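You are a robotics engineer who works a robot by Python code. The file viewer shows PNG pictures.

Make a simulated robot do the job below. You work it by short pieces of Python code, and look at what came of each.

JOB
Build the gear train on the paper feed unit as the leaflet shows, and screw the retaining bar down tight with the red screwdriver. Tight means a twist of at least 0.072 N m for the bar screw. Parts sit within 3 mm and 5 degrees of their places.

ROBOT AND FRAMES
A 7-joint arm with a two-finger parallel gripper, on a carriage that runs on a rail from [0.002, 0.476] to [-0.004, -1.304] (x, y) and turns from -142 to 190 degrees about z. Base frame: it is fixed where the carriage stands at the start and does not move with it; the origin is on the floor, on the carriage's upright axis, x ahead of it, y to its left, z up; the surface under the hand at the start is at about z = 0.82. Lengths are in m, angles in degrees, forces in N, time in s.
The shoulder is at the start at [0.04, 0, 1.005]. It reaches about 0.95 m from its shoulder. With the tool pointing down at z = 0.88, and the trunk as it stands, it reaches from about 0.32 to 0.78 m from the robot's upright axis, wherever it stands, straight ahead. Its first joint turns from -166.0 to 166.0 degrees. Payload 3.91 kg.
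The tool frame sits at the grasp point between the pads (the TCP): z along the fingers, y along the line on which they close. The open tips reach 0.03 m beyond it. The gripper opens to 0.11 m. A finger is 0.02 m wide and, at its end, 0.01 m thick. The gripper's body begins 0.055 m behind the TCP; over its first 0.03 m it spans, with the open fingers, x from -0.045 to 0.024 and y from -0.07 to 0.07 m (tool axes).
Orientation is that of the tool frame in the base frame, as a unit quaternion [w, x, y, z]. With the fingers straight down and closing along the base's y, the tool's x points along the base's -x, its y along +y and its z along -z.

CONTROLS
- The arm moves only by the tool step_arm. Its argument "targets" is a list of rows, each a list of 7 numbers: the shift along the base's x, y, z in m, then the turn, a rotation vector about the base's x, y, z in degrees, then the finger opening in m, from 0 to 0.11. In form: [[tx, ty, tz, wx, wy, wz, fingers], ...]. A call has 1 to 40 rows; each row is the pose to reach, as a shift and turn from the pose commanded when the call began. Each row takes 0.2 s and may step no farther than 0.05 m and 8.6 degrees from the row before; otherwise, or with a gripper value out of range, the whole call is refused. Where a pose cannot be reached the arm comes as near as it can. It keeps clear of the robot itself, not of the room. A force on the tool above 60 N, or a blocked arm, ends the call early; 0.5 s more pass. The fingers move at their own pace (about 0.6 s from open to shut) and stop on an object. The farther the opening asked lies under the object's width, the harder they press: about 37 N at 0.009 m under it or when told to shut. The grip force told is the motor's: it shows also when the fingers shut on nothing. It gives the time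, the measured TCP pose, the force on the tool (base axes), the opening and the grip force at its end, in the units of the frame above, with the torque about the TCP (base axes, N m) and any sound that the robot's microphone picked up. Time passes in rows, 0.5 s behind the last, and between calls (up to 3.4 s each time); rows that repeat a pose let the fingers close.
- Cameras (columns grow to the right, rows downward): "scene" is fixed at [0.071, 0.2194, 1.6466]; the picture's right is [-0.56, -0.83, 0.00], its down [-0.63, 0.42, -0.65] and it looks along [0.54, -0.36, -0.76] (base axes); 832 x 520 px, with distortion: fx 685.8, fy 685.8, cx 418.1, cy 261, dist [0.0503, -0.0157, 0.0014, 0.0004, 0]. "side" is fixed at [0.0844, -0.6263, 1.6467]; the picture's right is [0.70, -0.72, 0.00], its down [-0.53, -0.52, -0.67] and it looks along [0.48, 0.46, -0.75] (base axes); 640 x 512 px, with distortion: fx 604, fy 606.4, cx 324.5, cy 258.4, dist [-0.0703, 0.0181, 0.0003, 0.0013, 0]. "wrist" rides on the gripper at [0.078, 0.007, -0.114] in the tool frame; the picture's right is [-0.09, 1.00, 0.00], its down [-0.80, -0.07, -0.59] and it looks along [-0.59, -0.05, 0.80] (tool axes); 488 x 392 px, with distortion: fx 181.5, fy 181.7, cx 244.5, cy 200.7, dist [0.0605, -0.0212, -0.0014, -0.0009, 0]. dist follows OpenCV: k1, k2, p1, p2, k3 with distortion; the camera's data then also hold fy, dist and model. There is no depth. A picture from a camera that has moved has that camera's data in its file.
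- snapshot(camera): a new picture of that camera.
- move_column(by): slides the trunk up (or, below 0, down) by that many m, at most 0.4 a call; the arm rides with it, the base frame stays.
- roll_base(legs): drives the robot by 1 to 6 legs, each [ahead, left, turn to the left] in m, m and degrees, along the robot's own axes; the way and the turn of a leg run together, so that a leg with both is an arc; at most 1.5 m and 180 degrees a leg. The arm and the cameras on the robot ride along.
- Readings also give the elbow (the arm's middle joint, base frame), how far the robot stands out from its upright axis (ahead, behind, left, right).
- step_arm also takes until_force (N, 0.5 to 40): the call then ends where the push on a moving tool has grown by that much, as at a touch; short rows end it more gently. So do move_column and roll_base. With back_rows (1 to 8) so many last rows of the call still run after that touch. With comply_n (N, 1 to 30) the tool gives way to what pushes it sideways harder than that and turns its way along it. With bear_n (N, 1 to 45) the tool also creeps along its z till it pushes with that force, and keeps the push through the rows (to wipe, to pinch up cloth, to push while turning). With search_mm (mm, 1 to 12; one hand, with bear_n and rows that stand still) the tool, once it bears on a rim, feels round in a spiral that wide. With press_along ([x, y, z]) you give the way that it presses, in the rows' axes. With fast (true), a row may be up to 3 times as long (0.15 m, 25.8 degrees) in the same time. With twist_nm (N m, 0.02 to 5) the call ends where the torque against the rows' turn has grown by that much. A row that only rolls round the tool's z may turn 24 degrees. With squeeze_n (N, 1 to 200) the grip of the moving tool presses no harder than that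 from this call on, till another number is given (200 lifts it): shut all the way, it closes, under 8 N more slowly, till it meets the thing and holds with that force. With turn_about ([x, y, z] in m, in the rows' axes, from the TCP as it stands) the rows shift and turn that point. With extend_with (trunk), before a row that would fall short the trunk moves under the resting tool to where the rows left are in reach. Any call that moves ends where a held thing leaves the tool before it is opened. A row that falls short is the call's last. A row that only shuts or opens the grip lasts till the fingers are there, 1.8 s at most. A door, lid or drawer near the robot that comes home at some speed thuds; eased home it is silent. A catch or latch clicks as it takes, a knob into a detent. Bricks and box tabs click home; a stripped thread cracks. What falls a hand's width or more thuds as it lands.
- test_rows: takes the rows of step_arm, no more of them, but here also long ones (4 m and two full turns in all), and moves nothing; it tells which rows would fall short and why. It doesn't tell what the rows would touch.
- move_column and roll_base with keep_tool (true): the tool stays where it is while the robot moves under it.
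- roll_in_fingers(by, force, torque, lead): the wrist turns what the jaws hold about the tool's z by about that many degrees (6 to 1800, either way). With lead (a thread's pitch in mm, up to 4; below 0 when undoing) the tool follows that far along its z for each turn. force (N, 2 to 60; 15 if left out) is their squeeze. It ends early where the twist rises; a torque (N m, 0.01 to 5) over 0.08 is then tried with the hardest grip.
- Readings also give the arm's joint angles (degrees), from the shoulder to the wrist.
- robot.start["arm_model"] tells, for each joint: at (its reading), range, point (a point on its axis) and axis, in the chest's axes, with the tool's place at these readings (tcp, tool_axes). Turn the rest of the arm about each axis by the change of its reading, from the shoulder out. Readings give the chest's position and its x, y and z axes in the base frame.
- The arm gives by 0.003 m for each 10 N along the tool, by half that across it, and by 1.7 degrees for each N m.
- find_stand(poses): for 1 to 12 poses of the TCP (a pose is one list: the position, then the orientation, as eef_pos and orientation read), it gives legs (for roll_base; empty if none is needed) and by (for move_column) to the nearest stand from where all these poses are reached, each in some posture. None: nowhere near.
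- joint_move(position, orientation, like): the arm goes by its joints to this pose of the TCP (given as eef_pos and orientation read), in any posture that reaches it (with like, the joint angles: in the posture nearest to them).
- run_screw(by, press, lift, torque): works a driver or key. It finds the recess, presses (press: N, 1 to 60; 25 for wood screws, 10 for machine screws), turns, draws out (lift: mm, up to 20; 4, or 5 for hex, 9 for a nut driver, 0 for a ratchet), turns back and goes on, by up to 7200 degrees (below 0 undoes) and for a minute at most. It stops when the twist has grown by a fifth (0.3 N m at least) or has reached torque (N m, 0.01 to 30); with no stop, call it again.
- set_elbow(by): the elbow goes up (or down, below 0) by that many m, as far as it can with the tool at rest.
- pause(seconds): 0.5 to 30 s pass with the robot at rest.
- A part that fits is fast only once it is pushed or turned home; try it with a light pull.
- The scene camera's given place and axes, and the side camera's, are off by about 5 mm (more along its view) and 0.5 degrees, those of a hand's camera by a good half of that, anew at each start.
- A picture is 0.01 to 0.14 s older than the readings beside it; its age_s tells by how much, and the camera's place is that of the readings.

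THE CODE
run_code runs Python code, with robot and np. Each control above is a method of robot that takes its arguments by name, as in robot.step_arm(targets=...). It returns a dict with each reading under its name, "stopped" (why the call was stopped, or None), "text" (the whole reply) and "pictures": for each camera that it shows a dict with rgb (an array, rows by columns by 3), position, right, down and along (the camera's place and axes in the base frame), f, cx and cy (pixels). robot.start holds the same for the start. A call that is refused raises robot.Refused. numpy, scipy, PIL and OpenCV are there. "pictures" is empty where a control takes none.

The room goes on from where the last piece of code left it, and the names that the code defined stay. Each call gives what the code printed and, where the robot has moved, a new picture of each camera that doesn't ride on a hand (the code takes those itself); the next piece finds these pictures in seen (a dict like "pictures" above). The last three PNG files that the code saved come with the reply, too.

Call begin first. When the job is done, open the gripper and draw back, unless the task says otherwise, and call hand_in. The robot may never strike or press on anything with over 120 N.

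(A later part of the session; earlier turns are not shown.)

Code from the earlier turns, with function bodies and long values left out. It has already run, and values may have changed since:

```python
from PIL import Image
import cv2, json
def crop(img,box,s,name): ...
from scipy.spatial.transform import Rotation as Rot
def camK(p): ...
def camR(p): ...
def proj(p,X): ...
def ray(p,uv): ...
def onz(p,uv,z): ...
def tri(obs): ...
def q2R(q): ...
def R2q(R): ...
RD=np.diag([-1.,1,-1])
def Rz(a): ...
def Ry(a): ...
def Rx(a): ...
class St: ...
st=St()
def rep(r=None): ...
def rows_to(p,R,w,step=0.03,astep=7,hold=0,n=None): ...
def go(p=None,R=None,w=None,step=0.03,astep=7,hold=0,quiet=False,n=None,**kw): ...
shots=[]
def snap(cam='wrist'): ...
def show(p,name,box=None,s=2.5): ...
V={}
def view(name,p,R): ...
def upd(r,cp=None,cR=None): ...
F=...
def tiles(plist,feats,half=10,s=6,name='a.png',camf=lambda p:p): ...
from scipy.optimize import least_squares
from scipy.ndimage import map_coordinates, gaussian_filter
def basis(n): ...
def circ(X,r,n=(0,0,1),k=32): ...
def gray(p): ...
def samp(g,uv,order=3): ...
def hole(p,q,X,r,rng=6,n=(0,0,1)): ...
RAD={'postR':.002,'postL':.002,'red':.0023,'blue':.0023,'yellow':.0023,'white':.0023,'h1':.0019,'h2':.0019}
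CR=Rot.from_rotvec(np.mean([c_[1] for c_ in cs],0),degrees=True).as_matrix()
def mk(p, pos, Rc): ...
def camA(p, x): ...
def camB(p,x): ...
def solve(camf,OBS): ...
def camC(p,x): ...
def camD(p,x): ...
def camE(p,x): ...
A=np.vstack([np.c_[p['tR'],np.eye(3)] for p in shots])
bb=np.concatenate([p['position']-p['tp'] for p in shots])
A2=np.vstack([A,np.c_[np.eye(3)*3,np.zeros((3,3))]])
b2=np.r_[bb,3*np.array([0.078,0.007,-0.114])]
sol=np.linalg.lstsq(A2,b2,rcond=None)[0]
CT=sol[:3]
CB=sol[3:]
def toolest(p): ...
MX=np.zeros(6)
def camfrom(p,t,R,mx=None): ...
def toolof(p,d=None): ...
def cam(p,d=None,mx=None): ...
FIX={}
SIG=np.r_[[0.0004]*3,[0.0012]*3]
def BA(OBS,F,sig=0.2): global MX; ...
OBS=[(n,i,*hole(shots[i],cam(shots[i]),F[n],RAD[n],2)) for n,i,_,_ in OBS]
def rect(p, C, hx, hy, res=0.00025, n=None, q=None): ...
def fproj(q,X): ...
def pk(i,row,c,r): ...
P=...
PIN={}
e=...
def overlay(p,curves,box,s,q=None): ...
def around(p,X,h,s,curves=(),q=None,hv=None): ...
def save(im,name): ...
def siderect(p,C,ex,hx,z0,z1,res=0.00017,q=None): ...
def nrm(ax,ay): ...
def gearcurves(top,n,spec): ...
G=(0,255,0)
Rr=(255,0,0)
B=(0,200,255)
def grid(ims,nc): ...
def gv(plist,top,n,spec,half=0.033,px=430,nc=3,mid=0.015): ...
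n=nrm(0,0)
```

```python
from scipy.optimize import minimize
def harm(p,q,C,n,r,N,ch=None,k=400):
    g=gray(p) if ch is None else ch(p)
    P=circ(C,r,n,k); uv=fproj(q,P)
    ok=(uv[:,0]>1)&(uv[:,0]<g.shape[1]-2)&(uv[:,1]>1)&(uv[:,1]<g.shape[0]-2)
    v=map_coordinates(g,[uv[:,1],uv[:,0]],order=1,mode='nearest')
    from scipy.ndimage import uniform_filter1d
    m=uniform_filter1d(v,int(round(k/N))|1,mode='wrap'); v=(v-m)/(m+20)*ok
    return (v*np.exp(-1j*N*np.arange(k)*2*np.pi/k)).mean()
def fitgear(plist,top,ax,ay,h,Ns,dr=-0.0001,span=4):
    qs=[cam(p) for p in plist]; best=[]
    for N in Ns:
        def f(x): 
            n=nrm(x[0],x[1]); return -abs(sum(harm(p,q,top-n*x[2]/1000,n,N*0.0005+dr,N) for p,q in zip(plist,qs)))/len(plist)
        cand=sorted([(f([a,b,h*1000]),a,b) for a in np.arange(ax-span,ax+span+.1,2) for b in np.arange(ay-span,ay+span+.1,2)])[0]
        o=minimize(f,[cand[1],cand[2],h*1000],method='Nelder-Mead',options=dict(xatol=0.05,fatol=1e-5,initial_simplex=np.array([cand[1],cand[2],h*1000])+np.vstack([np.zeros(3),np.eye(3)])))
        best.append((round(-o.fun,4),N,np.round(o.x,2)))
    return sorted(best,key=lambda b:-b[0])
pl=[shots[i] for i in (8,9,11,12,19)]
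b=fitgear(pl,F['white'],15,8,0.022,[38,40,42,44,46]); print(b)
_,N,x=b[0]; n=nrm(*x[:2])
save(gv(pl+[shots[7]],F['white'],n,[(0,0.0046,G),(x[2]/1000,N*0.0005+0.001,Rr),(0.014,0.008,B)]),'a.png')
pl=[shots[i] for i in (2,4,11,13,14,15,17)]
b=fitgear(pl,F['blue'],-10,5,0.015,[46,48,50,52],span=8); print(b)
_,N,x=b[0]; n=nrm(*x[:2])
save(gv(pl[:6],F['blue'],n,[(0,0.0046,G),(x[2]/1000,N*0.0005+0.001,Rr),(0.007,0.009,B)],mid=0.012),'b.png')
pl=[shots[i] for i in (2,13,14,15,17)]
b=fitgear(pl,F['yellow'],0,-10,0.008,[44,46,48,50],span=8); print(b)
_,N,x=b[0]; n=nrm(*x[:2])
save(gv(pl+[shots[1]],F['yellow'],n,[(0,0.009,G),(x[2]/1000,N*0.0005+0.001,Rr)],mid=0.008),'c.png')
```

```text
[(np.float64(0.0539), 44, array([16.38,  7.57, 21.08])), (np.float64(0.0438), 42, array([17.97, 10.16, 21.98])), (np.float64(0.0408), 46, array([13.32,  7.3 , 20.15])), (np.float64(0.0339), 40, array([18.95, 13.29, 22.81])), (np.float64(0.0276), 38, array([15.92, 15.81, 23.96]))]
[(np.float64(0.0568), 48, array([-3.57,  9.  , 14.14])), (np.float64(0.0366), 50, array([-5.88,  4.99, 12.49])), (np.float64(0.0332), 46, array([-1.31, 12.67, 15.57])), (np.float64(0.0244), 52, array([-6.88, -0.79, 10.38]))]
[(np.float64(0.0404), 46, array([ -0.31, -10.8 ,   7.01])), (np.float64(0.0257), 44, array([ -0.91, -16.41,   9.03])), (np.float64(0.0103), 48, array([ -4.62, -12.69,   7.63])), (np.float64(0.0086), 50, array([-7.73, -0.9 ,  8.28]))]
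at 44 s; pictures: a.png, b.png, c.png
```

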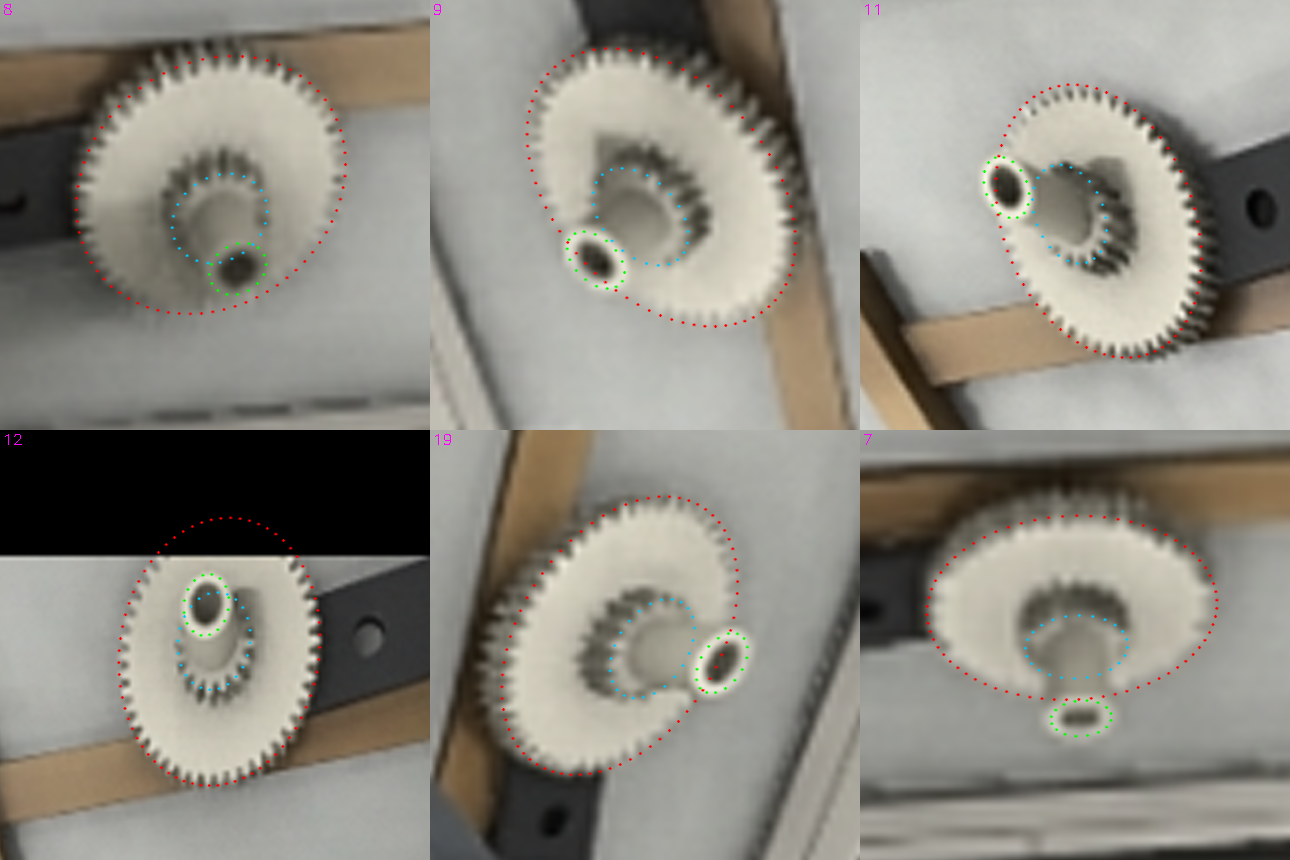

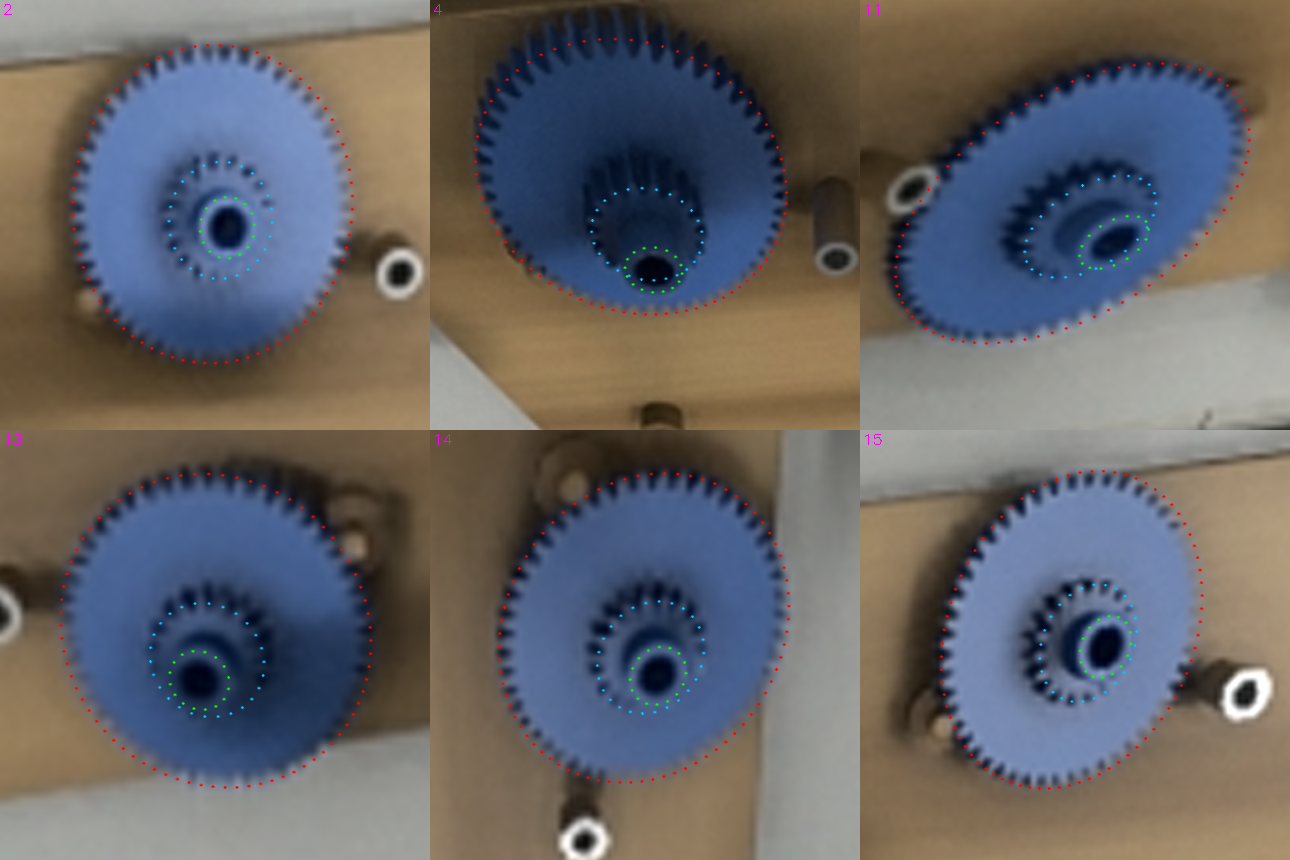

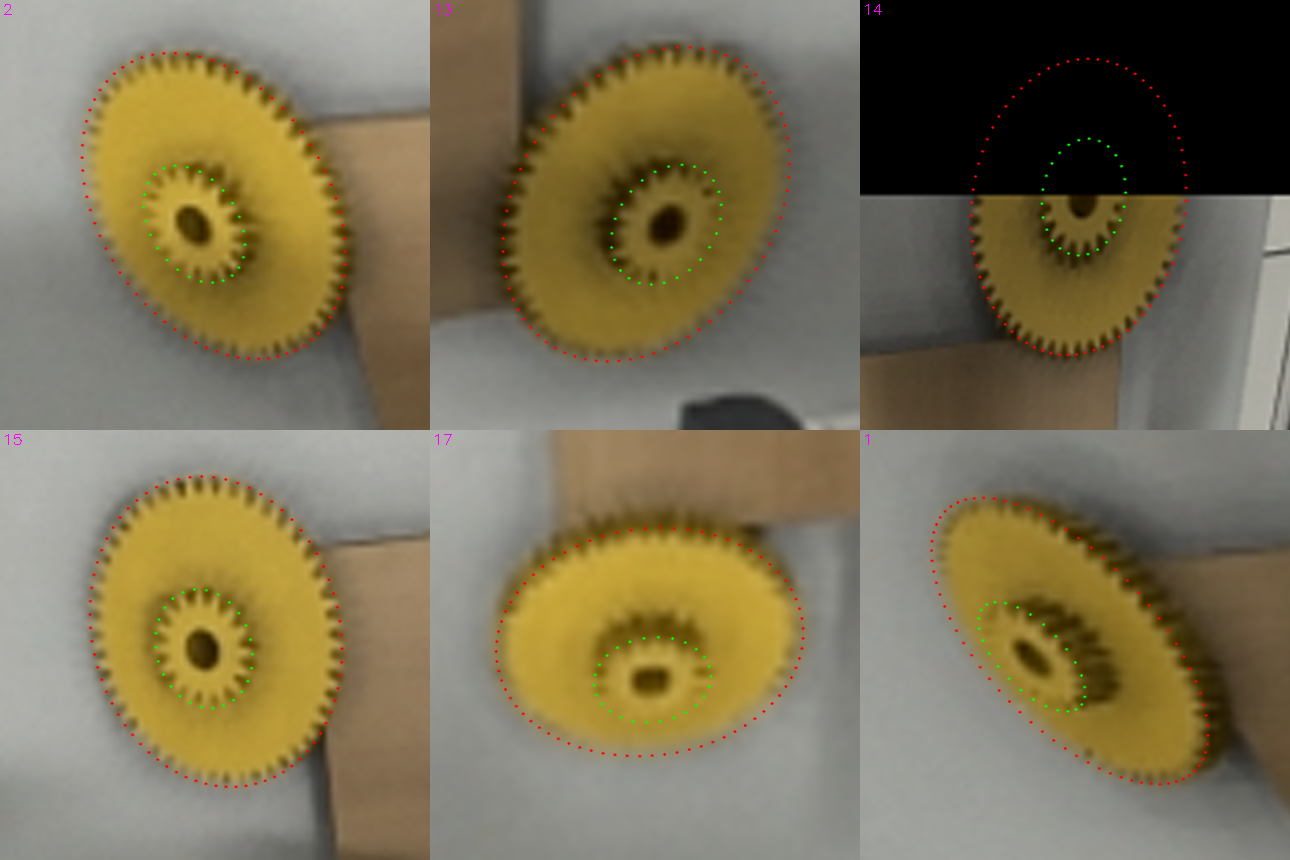

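```python
GP={'white':dict(N=44,h=0.021,n=nrm(16.38,7.57)),'blue':dict(N=48,h=0.014,n=nrm(-3.57,9.0)),'yellow':dict(N=46,h=0.007,n=nrm(-0.31,-10.8))}
def Ralong(n,yaw=0):
    n=np.array(n,float); ax=np.cross([0,0,1],n); s=np.linalg.norm(ax)
    Rt=Rot.from_rotvec(ax/s*np.arctan2(s,n[2])).as_matrix() if s>1e-9 else np.eye(3)
    return Rt@Rz(yaw)@RD
def line(a,b,k=20): return np.linspace(a,b,k)
def fingers(p,w=None,tip=0.03):
    t,R=toolof(p); w=p['w'] if w is None else w; cs_=[]
    for s in (-1,1):
        y=s*w/2
        for a,b in [([0.01,y,-0.02],[0.01,y,tip]),([0.01,y,tip],[-0.01,y,tip]),([-0.01,y,tip],[-0.01,y,-0.02]),([0.01,y,tip],[0.01,y+s*0.01,tip])]:
            cs_.append((t+line(a,b,12)@R.T,(255,255,0)))
    return cs_
go([0.56,-0.03,0.98],RD,w=0.03)
n=GP['white']['n']; Rw=Ralong(n)
go(F['white']+n*0.055,Rw)
p=snap()
save(overlay(p,fingers(p)+gearcurves(F['white'],n,[(0,0.0046,G),(0.021,0.023,Rr)]),(170,100,320,230),8),'a.png')
p=V['v15']; save(overlay(p,fingers(p),(120,130,400,240),4.5),'b.png')
```

```text
t 45.5 p [0.56, -0.0278, 0.9803] rot [0.11 0.   0.23] F [0.8, 0.2, 0.4] T [0.02, 0.0, -0.03] w 0.0299 g 0.0 stop None 
t 47.0 p [0.6688, -0.0237, 0.9048] rot [-7.02 16.45  0.  ] F [-0.7, -0.2, 0.0] T [0.0, -0.01, 0.0] w 0.0299 g 0.0 stop None
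at 47 s; pictures: scene, side, a.png, b.png
```

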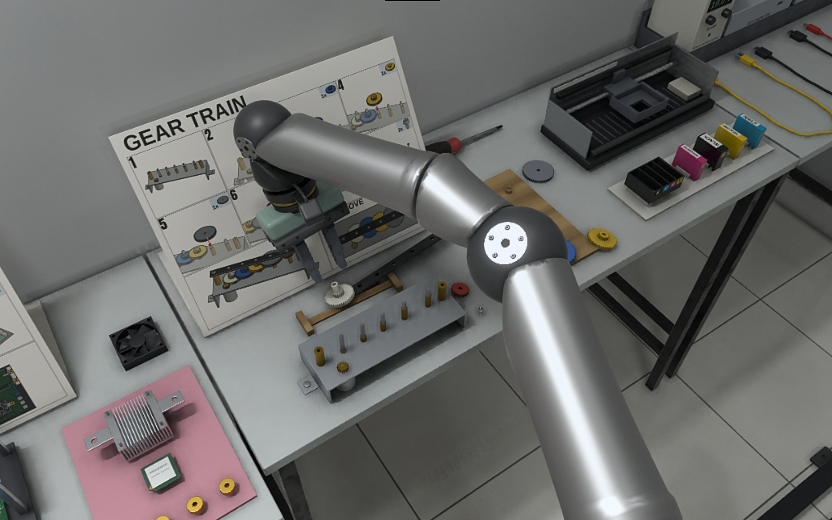

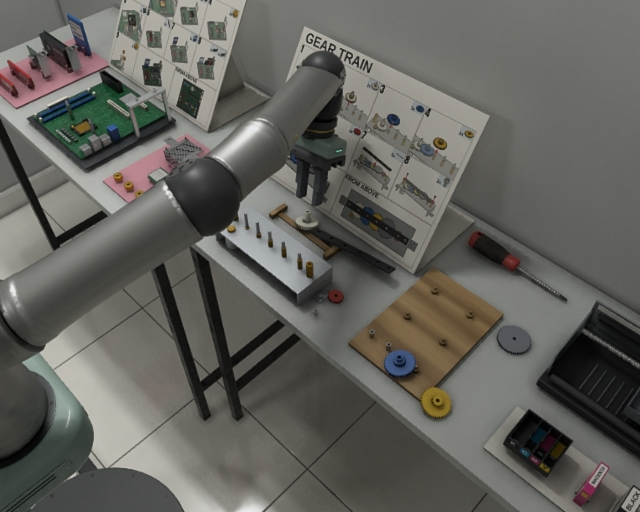

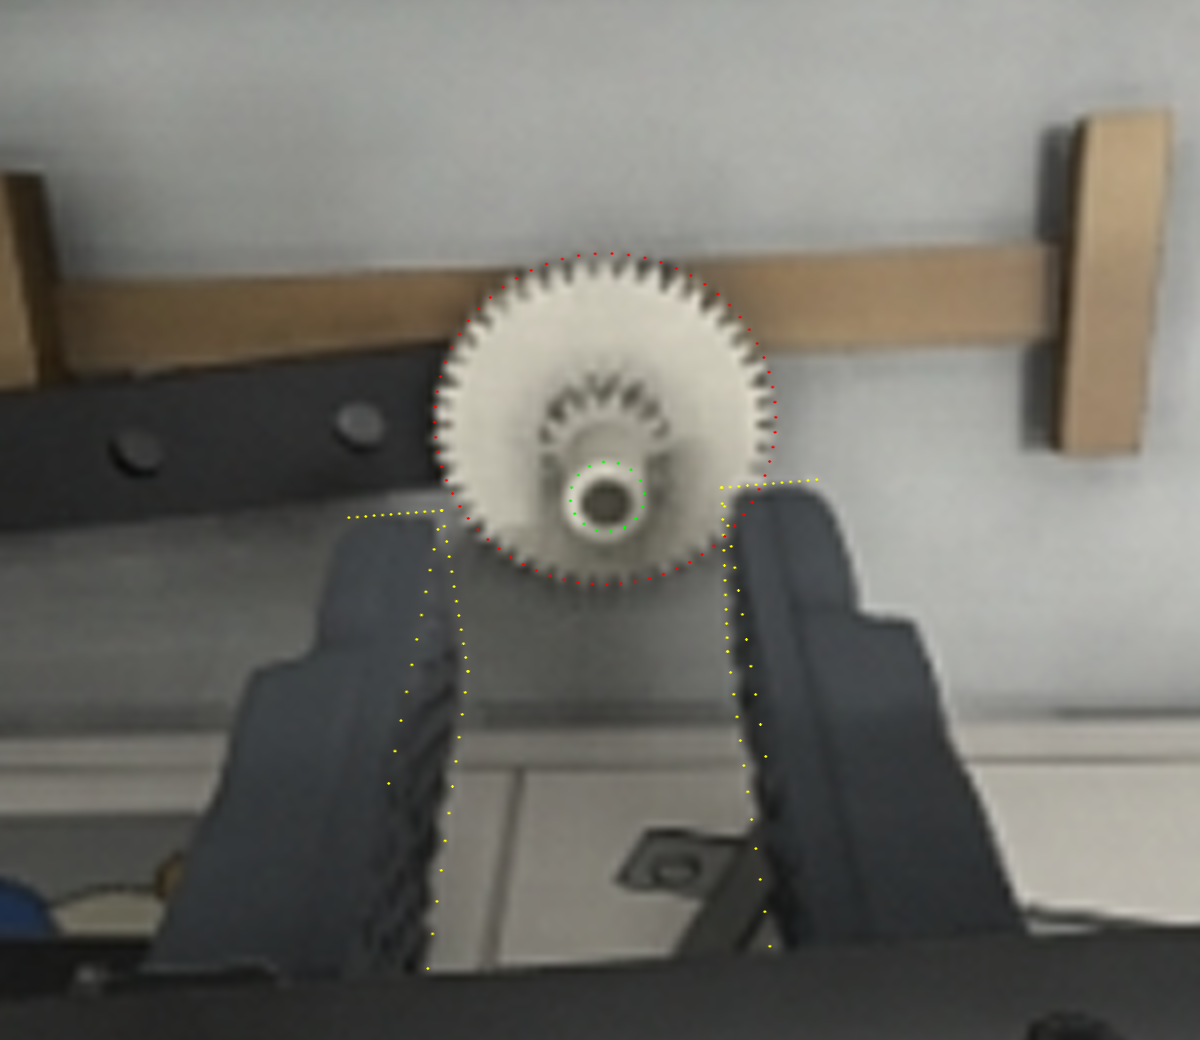

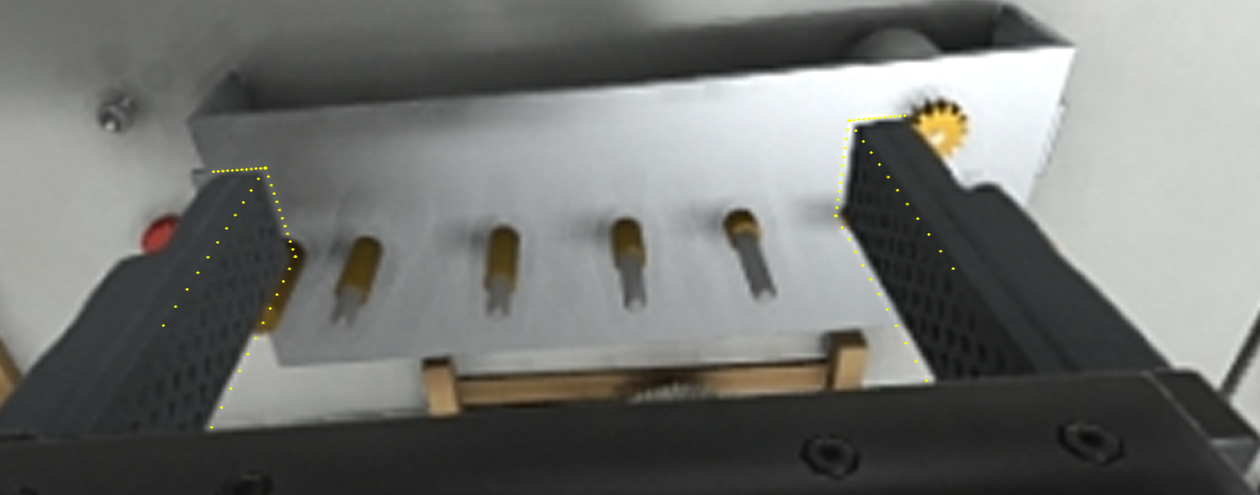

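```python
NF={}
def locate(p,feats,rng=3,verbose=True,minscore=0.15):
    p['d']=np.zeros(6); ob=[]
    for it in range(2):
        q=cam(p); ob=[]
        for n_ in feats:
            uv0=fproj(q,F[n_])[0]
            if not(6<uv0[0]<482 and 6<uv0[1]<386): continue
            uv,s=hole(p,q,F[n_],RAD[n_],rng if it==0 else 1.5,NF.get(n_,(0,0,1)))
            if s>minscore: ob.append((n_,uv,s))
        if not ob: print('no features'); return toolof(p)
        def res(d): return np.r_[(fproj(cam(p,d),[F[o[0]] for o in ob])-np.array([o[1] for o in ob])).ravel()/0.12,d/SIG]
        o=least_squares(res,p['d'],x_scale=0.001); p['d']=o.x
    if verbose: print('loc',[(o_[0],round(float(o_[2]),2)) for o_ in ob],'d',np.round(p['d'][:3]*1000,2),'res',np.round(abs(o.fun[:-6]).max()*0.12,2))
    return toolof(p)
def intool(p,X): t,R=toolof(p); return R.T@(np.array(X)-t)
for k in GP: NF[k]=GP[k]['n']; RAD[k]=0.0026
def servo(target,Rt,feats,tol=0.0004,its=4,**kw):
    for i in range(its):
        p=snap(); t,R=locate(p,feats)
        e=target-t; er=Rot.from_matrix(Rt@R.T).as_rotvec()
        print(' err mm',np.round(e*1000,2),'deg',np.round(np.degrees(er),2))
        if np.linalg.norm(e)<tol or i==its-1: return p
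        go(st.cp+e,Rot.from_rotvec(er*(np.linalg.norm(er)>0.005)).as_matrix()@st.cR,quiet=True,**kw)
n=GP['white']['n']
p=servo(F['white']+n*0.038,Rw,['white'])
print(intool(p,F['white'])*1000)
go(st.cp-n*0.020,step=0.01,until_force=4)
p=snap(); locate(p,['white']); print(intool(p,F['white'])*1000)
save(overlay(p,fingers(p)+gearcurves(F['white'],n,[(0,0.0046,G),(0.021,0.023,Rr)]),(170,100,320,230),8),'a.png')
```

```text
loc [('white', 0.61)] d [-0.79 -0.01 -0.12] res 0.07
 err mm [ -2.99   0.37 -15.49] deg [-0.36 -0.18  0.03]
loc [('white', 0.48)] d [ 0.09  0.28 -0.04] res 0.02
 err mm [ 0.96 -2.98 -0.35] deg [ 0.37 -0.06 -0.03]
loc [('white', 0.58)] d [-0.37  0.11 -0.08] res 0.03
 err mm [-0.89 -0.04 -0.25] deg [-0.04  0.28 -0.08]
loc [('white', 0.56)] d [-0.31 -0.21 -0.02] res 0.02
 err mm [-0.42  0.78 -0.82] deg [ 0.04 -0.47 -0.14]
[-0.1202  0.9504 38.7995]
t 49.9 p [0.6607, -0.026, 0.8714] rot [-7.37 16.58  0.  ] F [-0.1, 0.5, 1.0] T [0.02, 0.02, 0.0] w 0.0299 g 0.1 stop None 
loc [('white', 0.47)] d [-0.58 -0.39 -0.07] res 0.04
[ 0.3017  1.1041 19.4221]
at 50 s; pictures: scene, side, a.png
```

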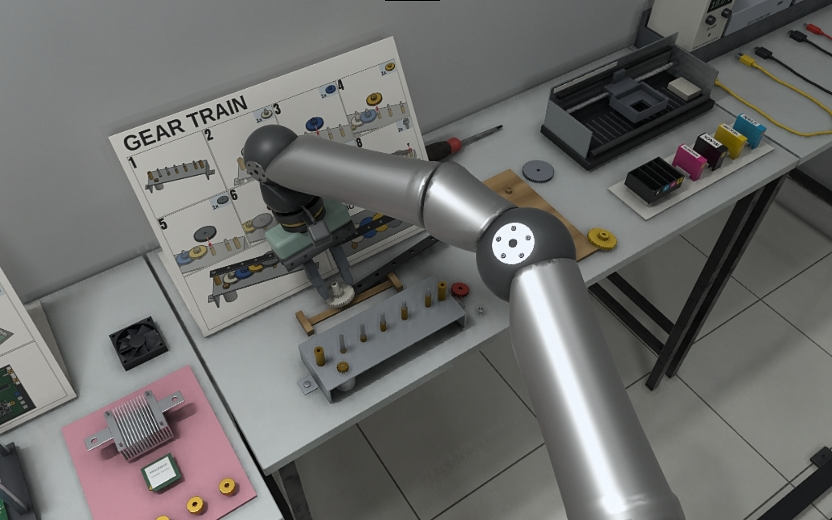

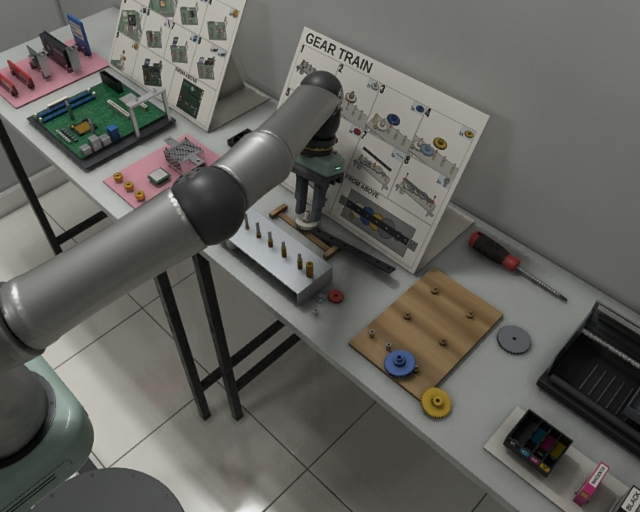

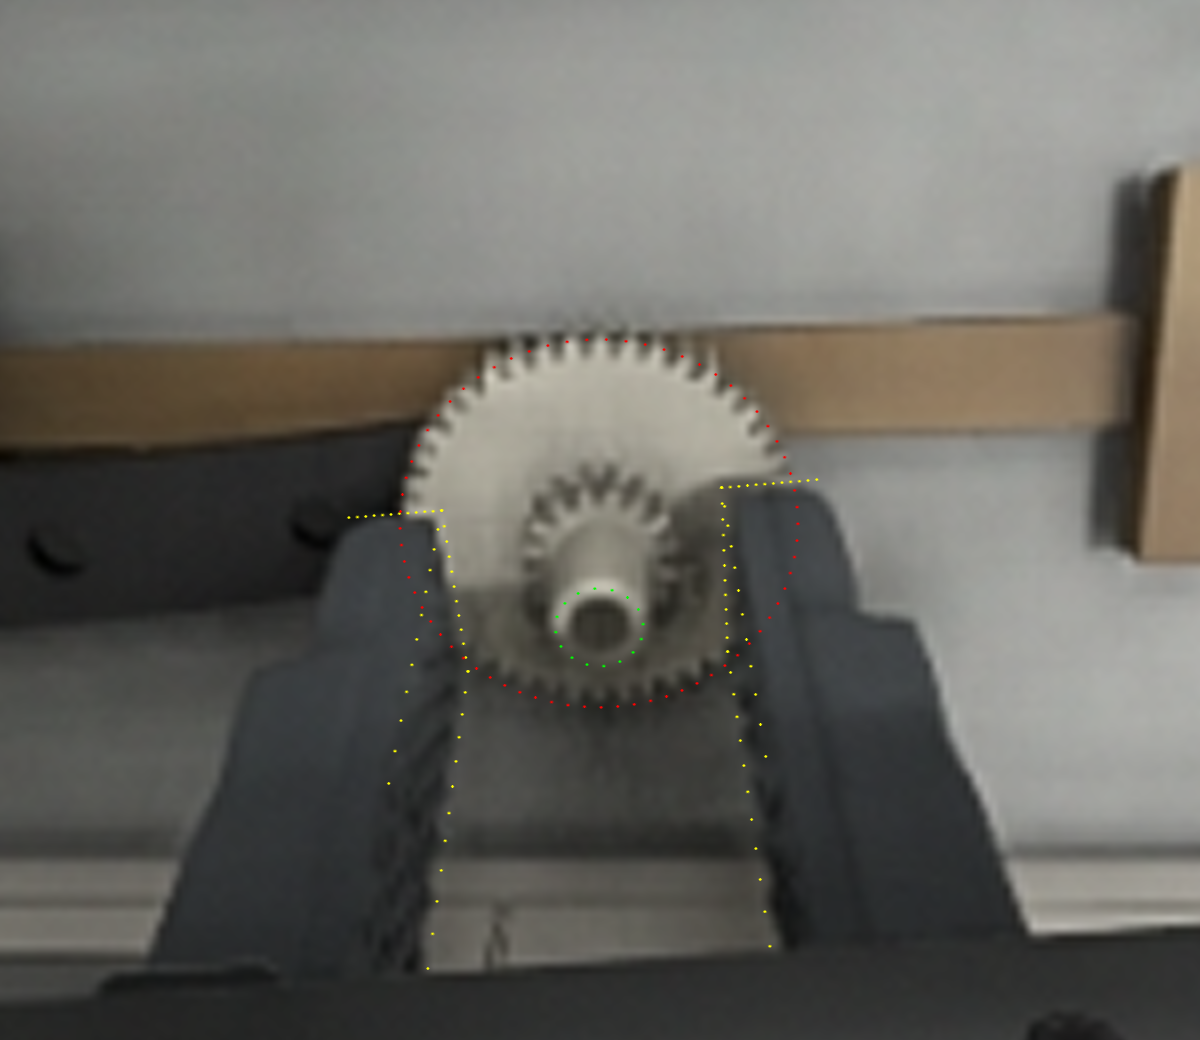

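```python
go(st.cp-n*0.001+np.array([0,0.0007,0]),w=0.016)
go(w=0.0,hold=2,squeeze_n=20)
p=snap(); save(overlay(p,fingers(p)+gearcurves(F['white'],n,[(0,0.0046,G),(0.021,0.023,Rr)]),(170,100,320,230),8),'a.png')
r=go(st.cp+np.array([0,0,0.025]),step=0.0015); print(r['text'][-300:])
p=snap(); save(overlay(p,[],(100,100,320,230),5.5),'b.png')
```

```text
t 50.5 p [0.6617, -0.0274, 0.8723] rot [-7.37 16.58  0.  ] F [-0.5, -0.9, -0.1] T [0.0, -0.02, 0.01] w 0.0162 g 0.0 stop None 
t 51.7 p [0.6616, -0.0272, 0.8722] rot [-7.37 16.58  0.  ] F [-0.3, 0.1, 0.3] T [-0.01, 0.01, -0.02] w 0.0087 g 23.7 stop None 
t 55.4 p [0.6608, -0.0245, 0.8943] rot [-7.37 16.58  0.  ] F [-0.7, -1.0, -1.3] T [-0.05, -0.02, 0.01] w 0.0087 g 23.6 stop None 

joints allow a turn about the tool's z of: [160.0, -200.0]
trunk travel left (down, up): [-0.45, 0.14]
robot x, y, heading: [-0.0004, -0.0017, 0.1]
stands out: [0.78, 0.209, 0.687, 1.514]
chest position: [0.0011, 0.0002, 1.0052]
chest axes: [[1.0, 0.0, 0.0], [0.0, 1.0, -0.0001], [0.0, 0.0001, 1.0]]
at 55 s; pictures: scene, side, a.png, b.png
```

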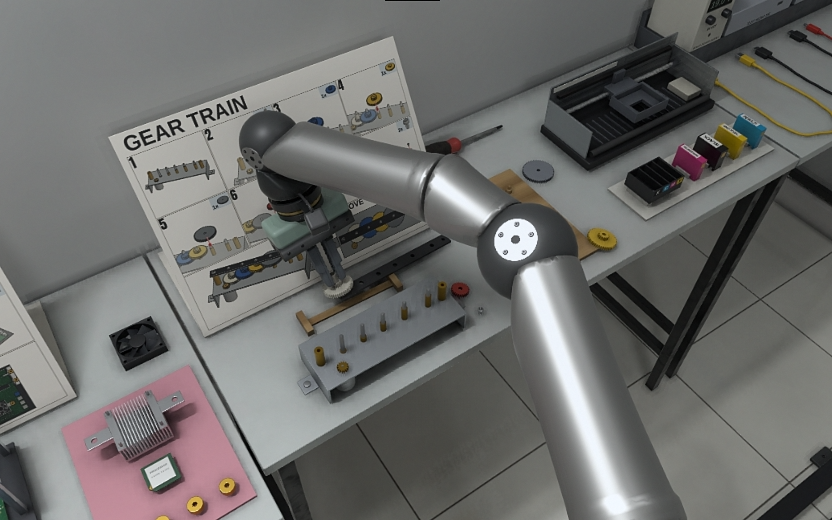

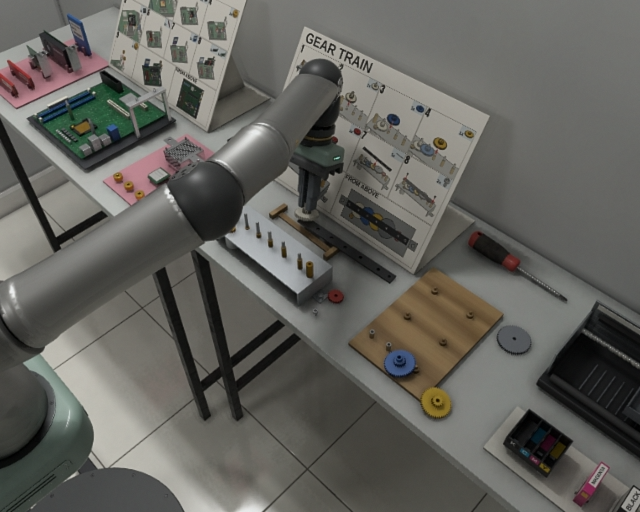

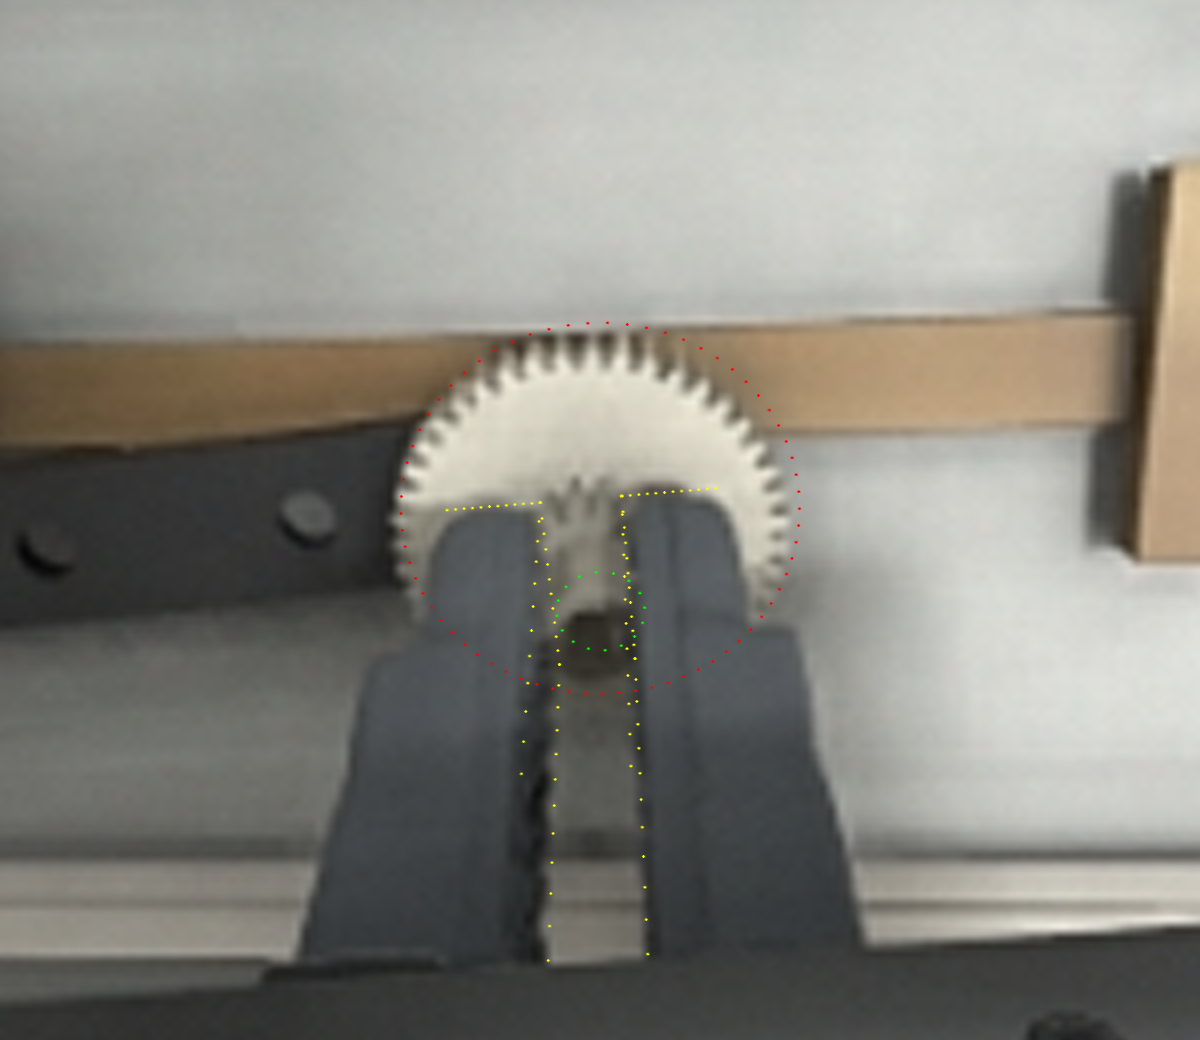

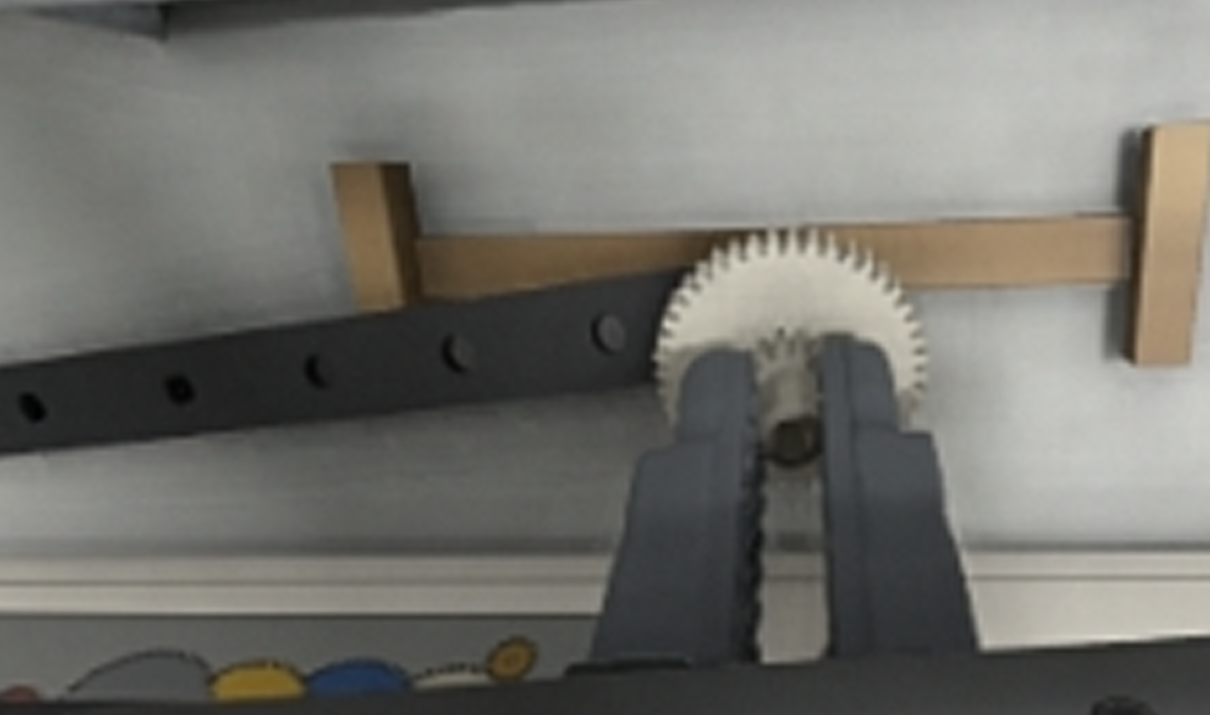

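```python
go(st.cp+np.array([-0.02,0,0.06]),RD)
go([0.592,-0.232,0.95])
go([0.592,-0.232,0.875])
r=go([0.592,-0.232,0.860],step=0.001,until_force=3)
print(r['text'][:200])
p=snap(); save(overlay(p,[],(140,60,360,230),5.5),'b.png')
```

```text
t 56.4 p [0.6395, -0.0249, 0.9537] rot [0.   0.11 0.23] F [-0.4, 1.2, -0.4] T [0.0, -0.02, 0.03] w 0.0087 g 24.0 stop None 
t 58.5 p [0.5903, -0.232, 0.9511] rot [0.11 0.23 0.23] F [1.0, -0.1, -1.0] T [0.01, -0.02, 0.03] w 0.0087 g 23.5 stop None 
t 59.6 p [0.5926, -0.2313, 0.8747] rot [0.11 0.23 0.11] F [0.0, -0.3, -0.3] T [-0.01, -0.01, 0.0] w 0.0087 g 23.4 stop None 
t 62.5 p [0.5909, -0.2317, 0.866] rot [0.   0.23 0.23] F [0.2, 0.7, -0.2] T [-0.02, 0.03, 0.0] w 0.0087 g 24.1 stop stopped in row 12: the force on the tool changed by as much as was asked; the commanded pose now lies on the row's line, as far along as the tool got 
time: 62.5
eef_pos: [0.5909, -0.2317, 0.866]
orientation: [-0.002, -0.002, 1.0, 0.0]
force: [0.2, 0.7, -0.2]
wrist_torque: [-0.02, 0.03, 0.0]
width: 0.0087
grip_force: 24.1
joint angles: [60.9, 66.4,
at 63 s; pictures: scene, side, b.png
```

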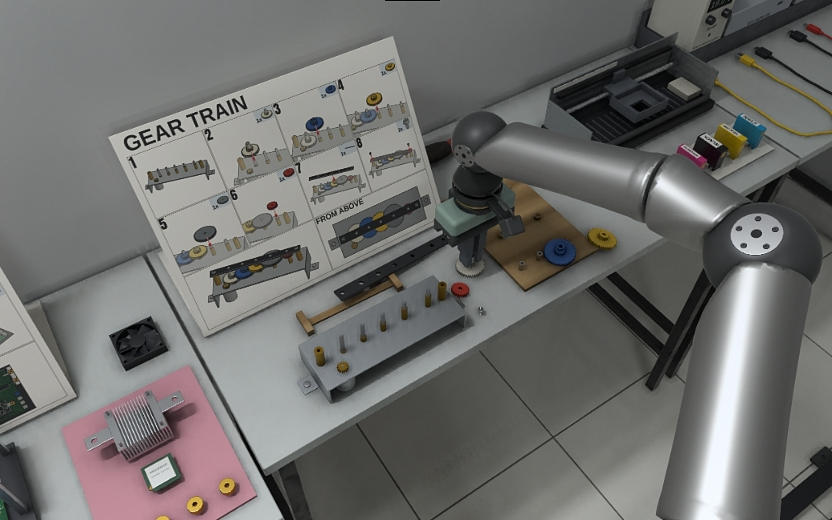

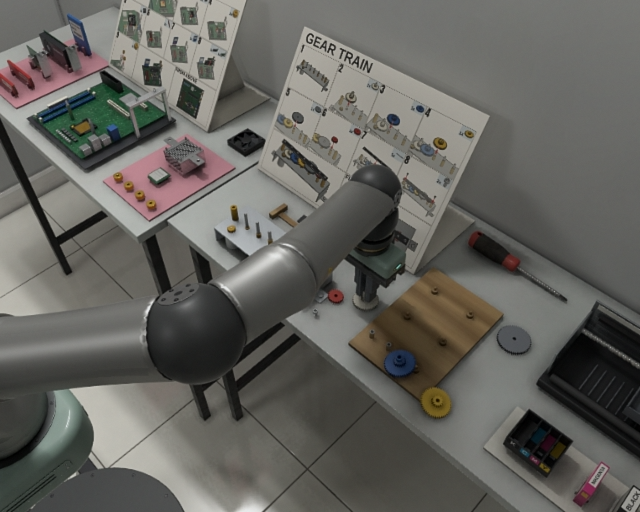

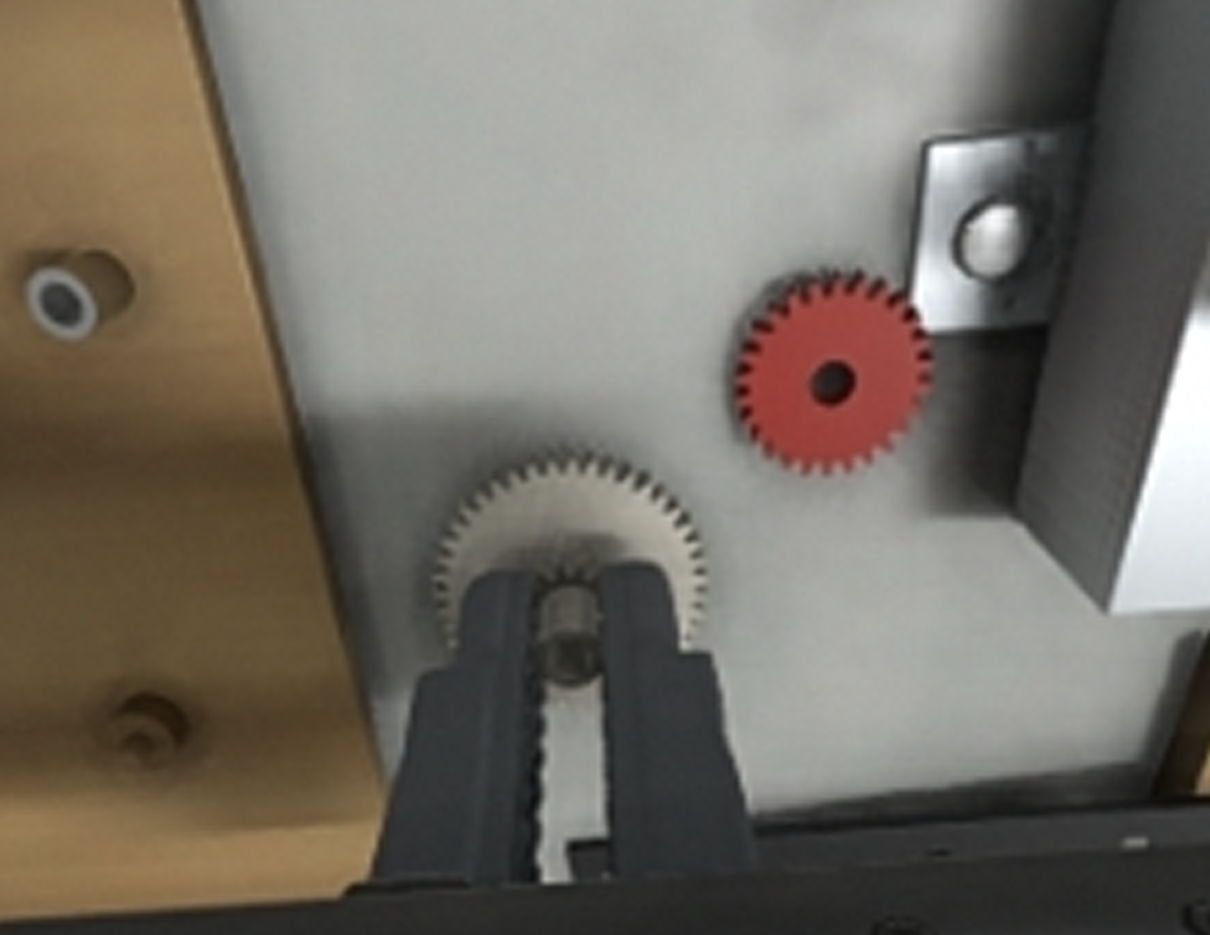

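```python
go(w=0.022,hold=2)
p=snap(); t,R=locate(p,['red','h1','h2','postR']); print(t)
def fitflat(p,X0,N,zt,q=None,span=0.003,n=(0,0,1),freez=False,ch=None):
    q=q or cam(p); X0=np.array([X0[0],X0[1],zt])
    def f(x): return -abs(harm(p,q,X0+np.r_[x,np.zeros(3-len(x))]/1000,n,N*0.0005-0.0001,N,ch))
    t_=np.arange(-span,span+1e-6,0.0005)*1000
    c_=min([(f(np.array([a,b])),a,b) for a in t_ for b in t_])
    x0=np.array([c_[1],c_[2]]+([0] if freez else []))
    o=minimize(f,x0,method='Nelder-Mead',options=dict(xatol=0.01,fatol=1e-6,initial_simplex=x0+np.vstack([np.zeros(len(x0)),0.3*np.eye(len(x0))])))
    X=X0+np.r_[o.x,np.zeros(3-len(o.x))]/1000
    return X,-o.fun,np.angle(harm(p,q,X,n,N*0.0005-0.0001,N,ch))
q=cam(p)
uv,s=hole(p,q,[0.593,-0.232,0.8485],0.0026,5); Xh=onz(q,uv,0.8488)[0]; print('hole',Xh,s)
print(fitflat(p,Xh,44,0.8278)); print(fitflat(p,Xh,44,0.8278,freez=True))
print(fitflat(p,F['red'],26,0.8278)); print(fitflat(p,F['red'],26,0.8278,freez=True),F['red'])
save(overlay(p,fingers(p)+gearcurves(Xh,np.array([0,0,1.]),[(0,0.0046,G),(0.021,0.023,Rr)]),(170,100,320,230),8),'a.png')
pw=p
```

```text
t 63.5 p [0.5909, -0.2317, 0.866] rot [0.   0.23 0.23] F [0.1, 0.0, 0.2] T [-0.01, 0.04, 0.01] w 0.0218 g 0.1 stop None 
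loc [('red', 0.71), ('h1', 0.47), ('h2', 0.85), ('postR', 1.27)] d [ 0.23 -0.1  -0.21] res 0.17
[ 0.5911 -0.2314  0.8657]
hole [ 0.5901 -0.2309  0.8488] 0.28288490048551584
(array([ 0.5907, -0.2308,  0.8278]), np.float64(0.043240196472163185), np.float64(-3.0207841920155887))
(array([ 0.5908, -0.2308,  0.8276]), np.float64(0.043274183870454216), np.float64(-3.0551957292577554))
(array([ 0.5606, -0.1908,  0.8278]), np.float64(0.061585585128624505), np.float64(0.7880332156185261))
(array([ 0.5593, -0.1917,  0.8324]), np.float64(0.06467363425434099), np.float64(0.6718207436539486)) [ 0.5603 -0.1902  0.8278]
at 64 s; pictures: scene, side, a.png
```

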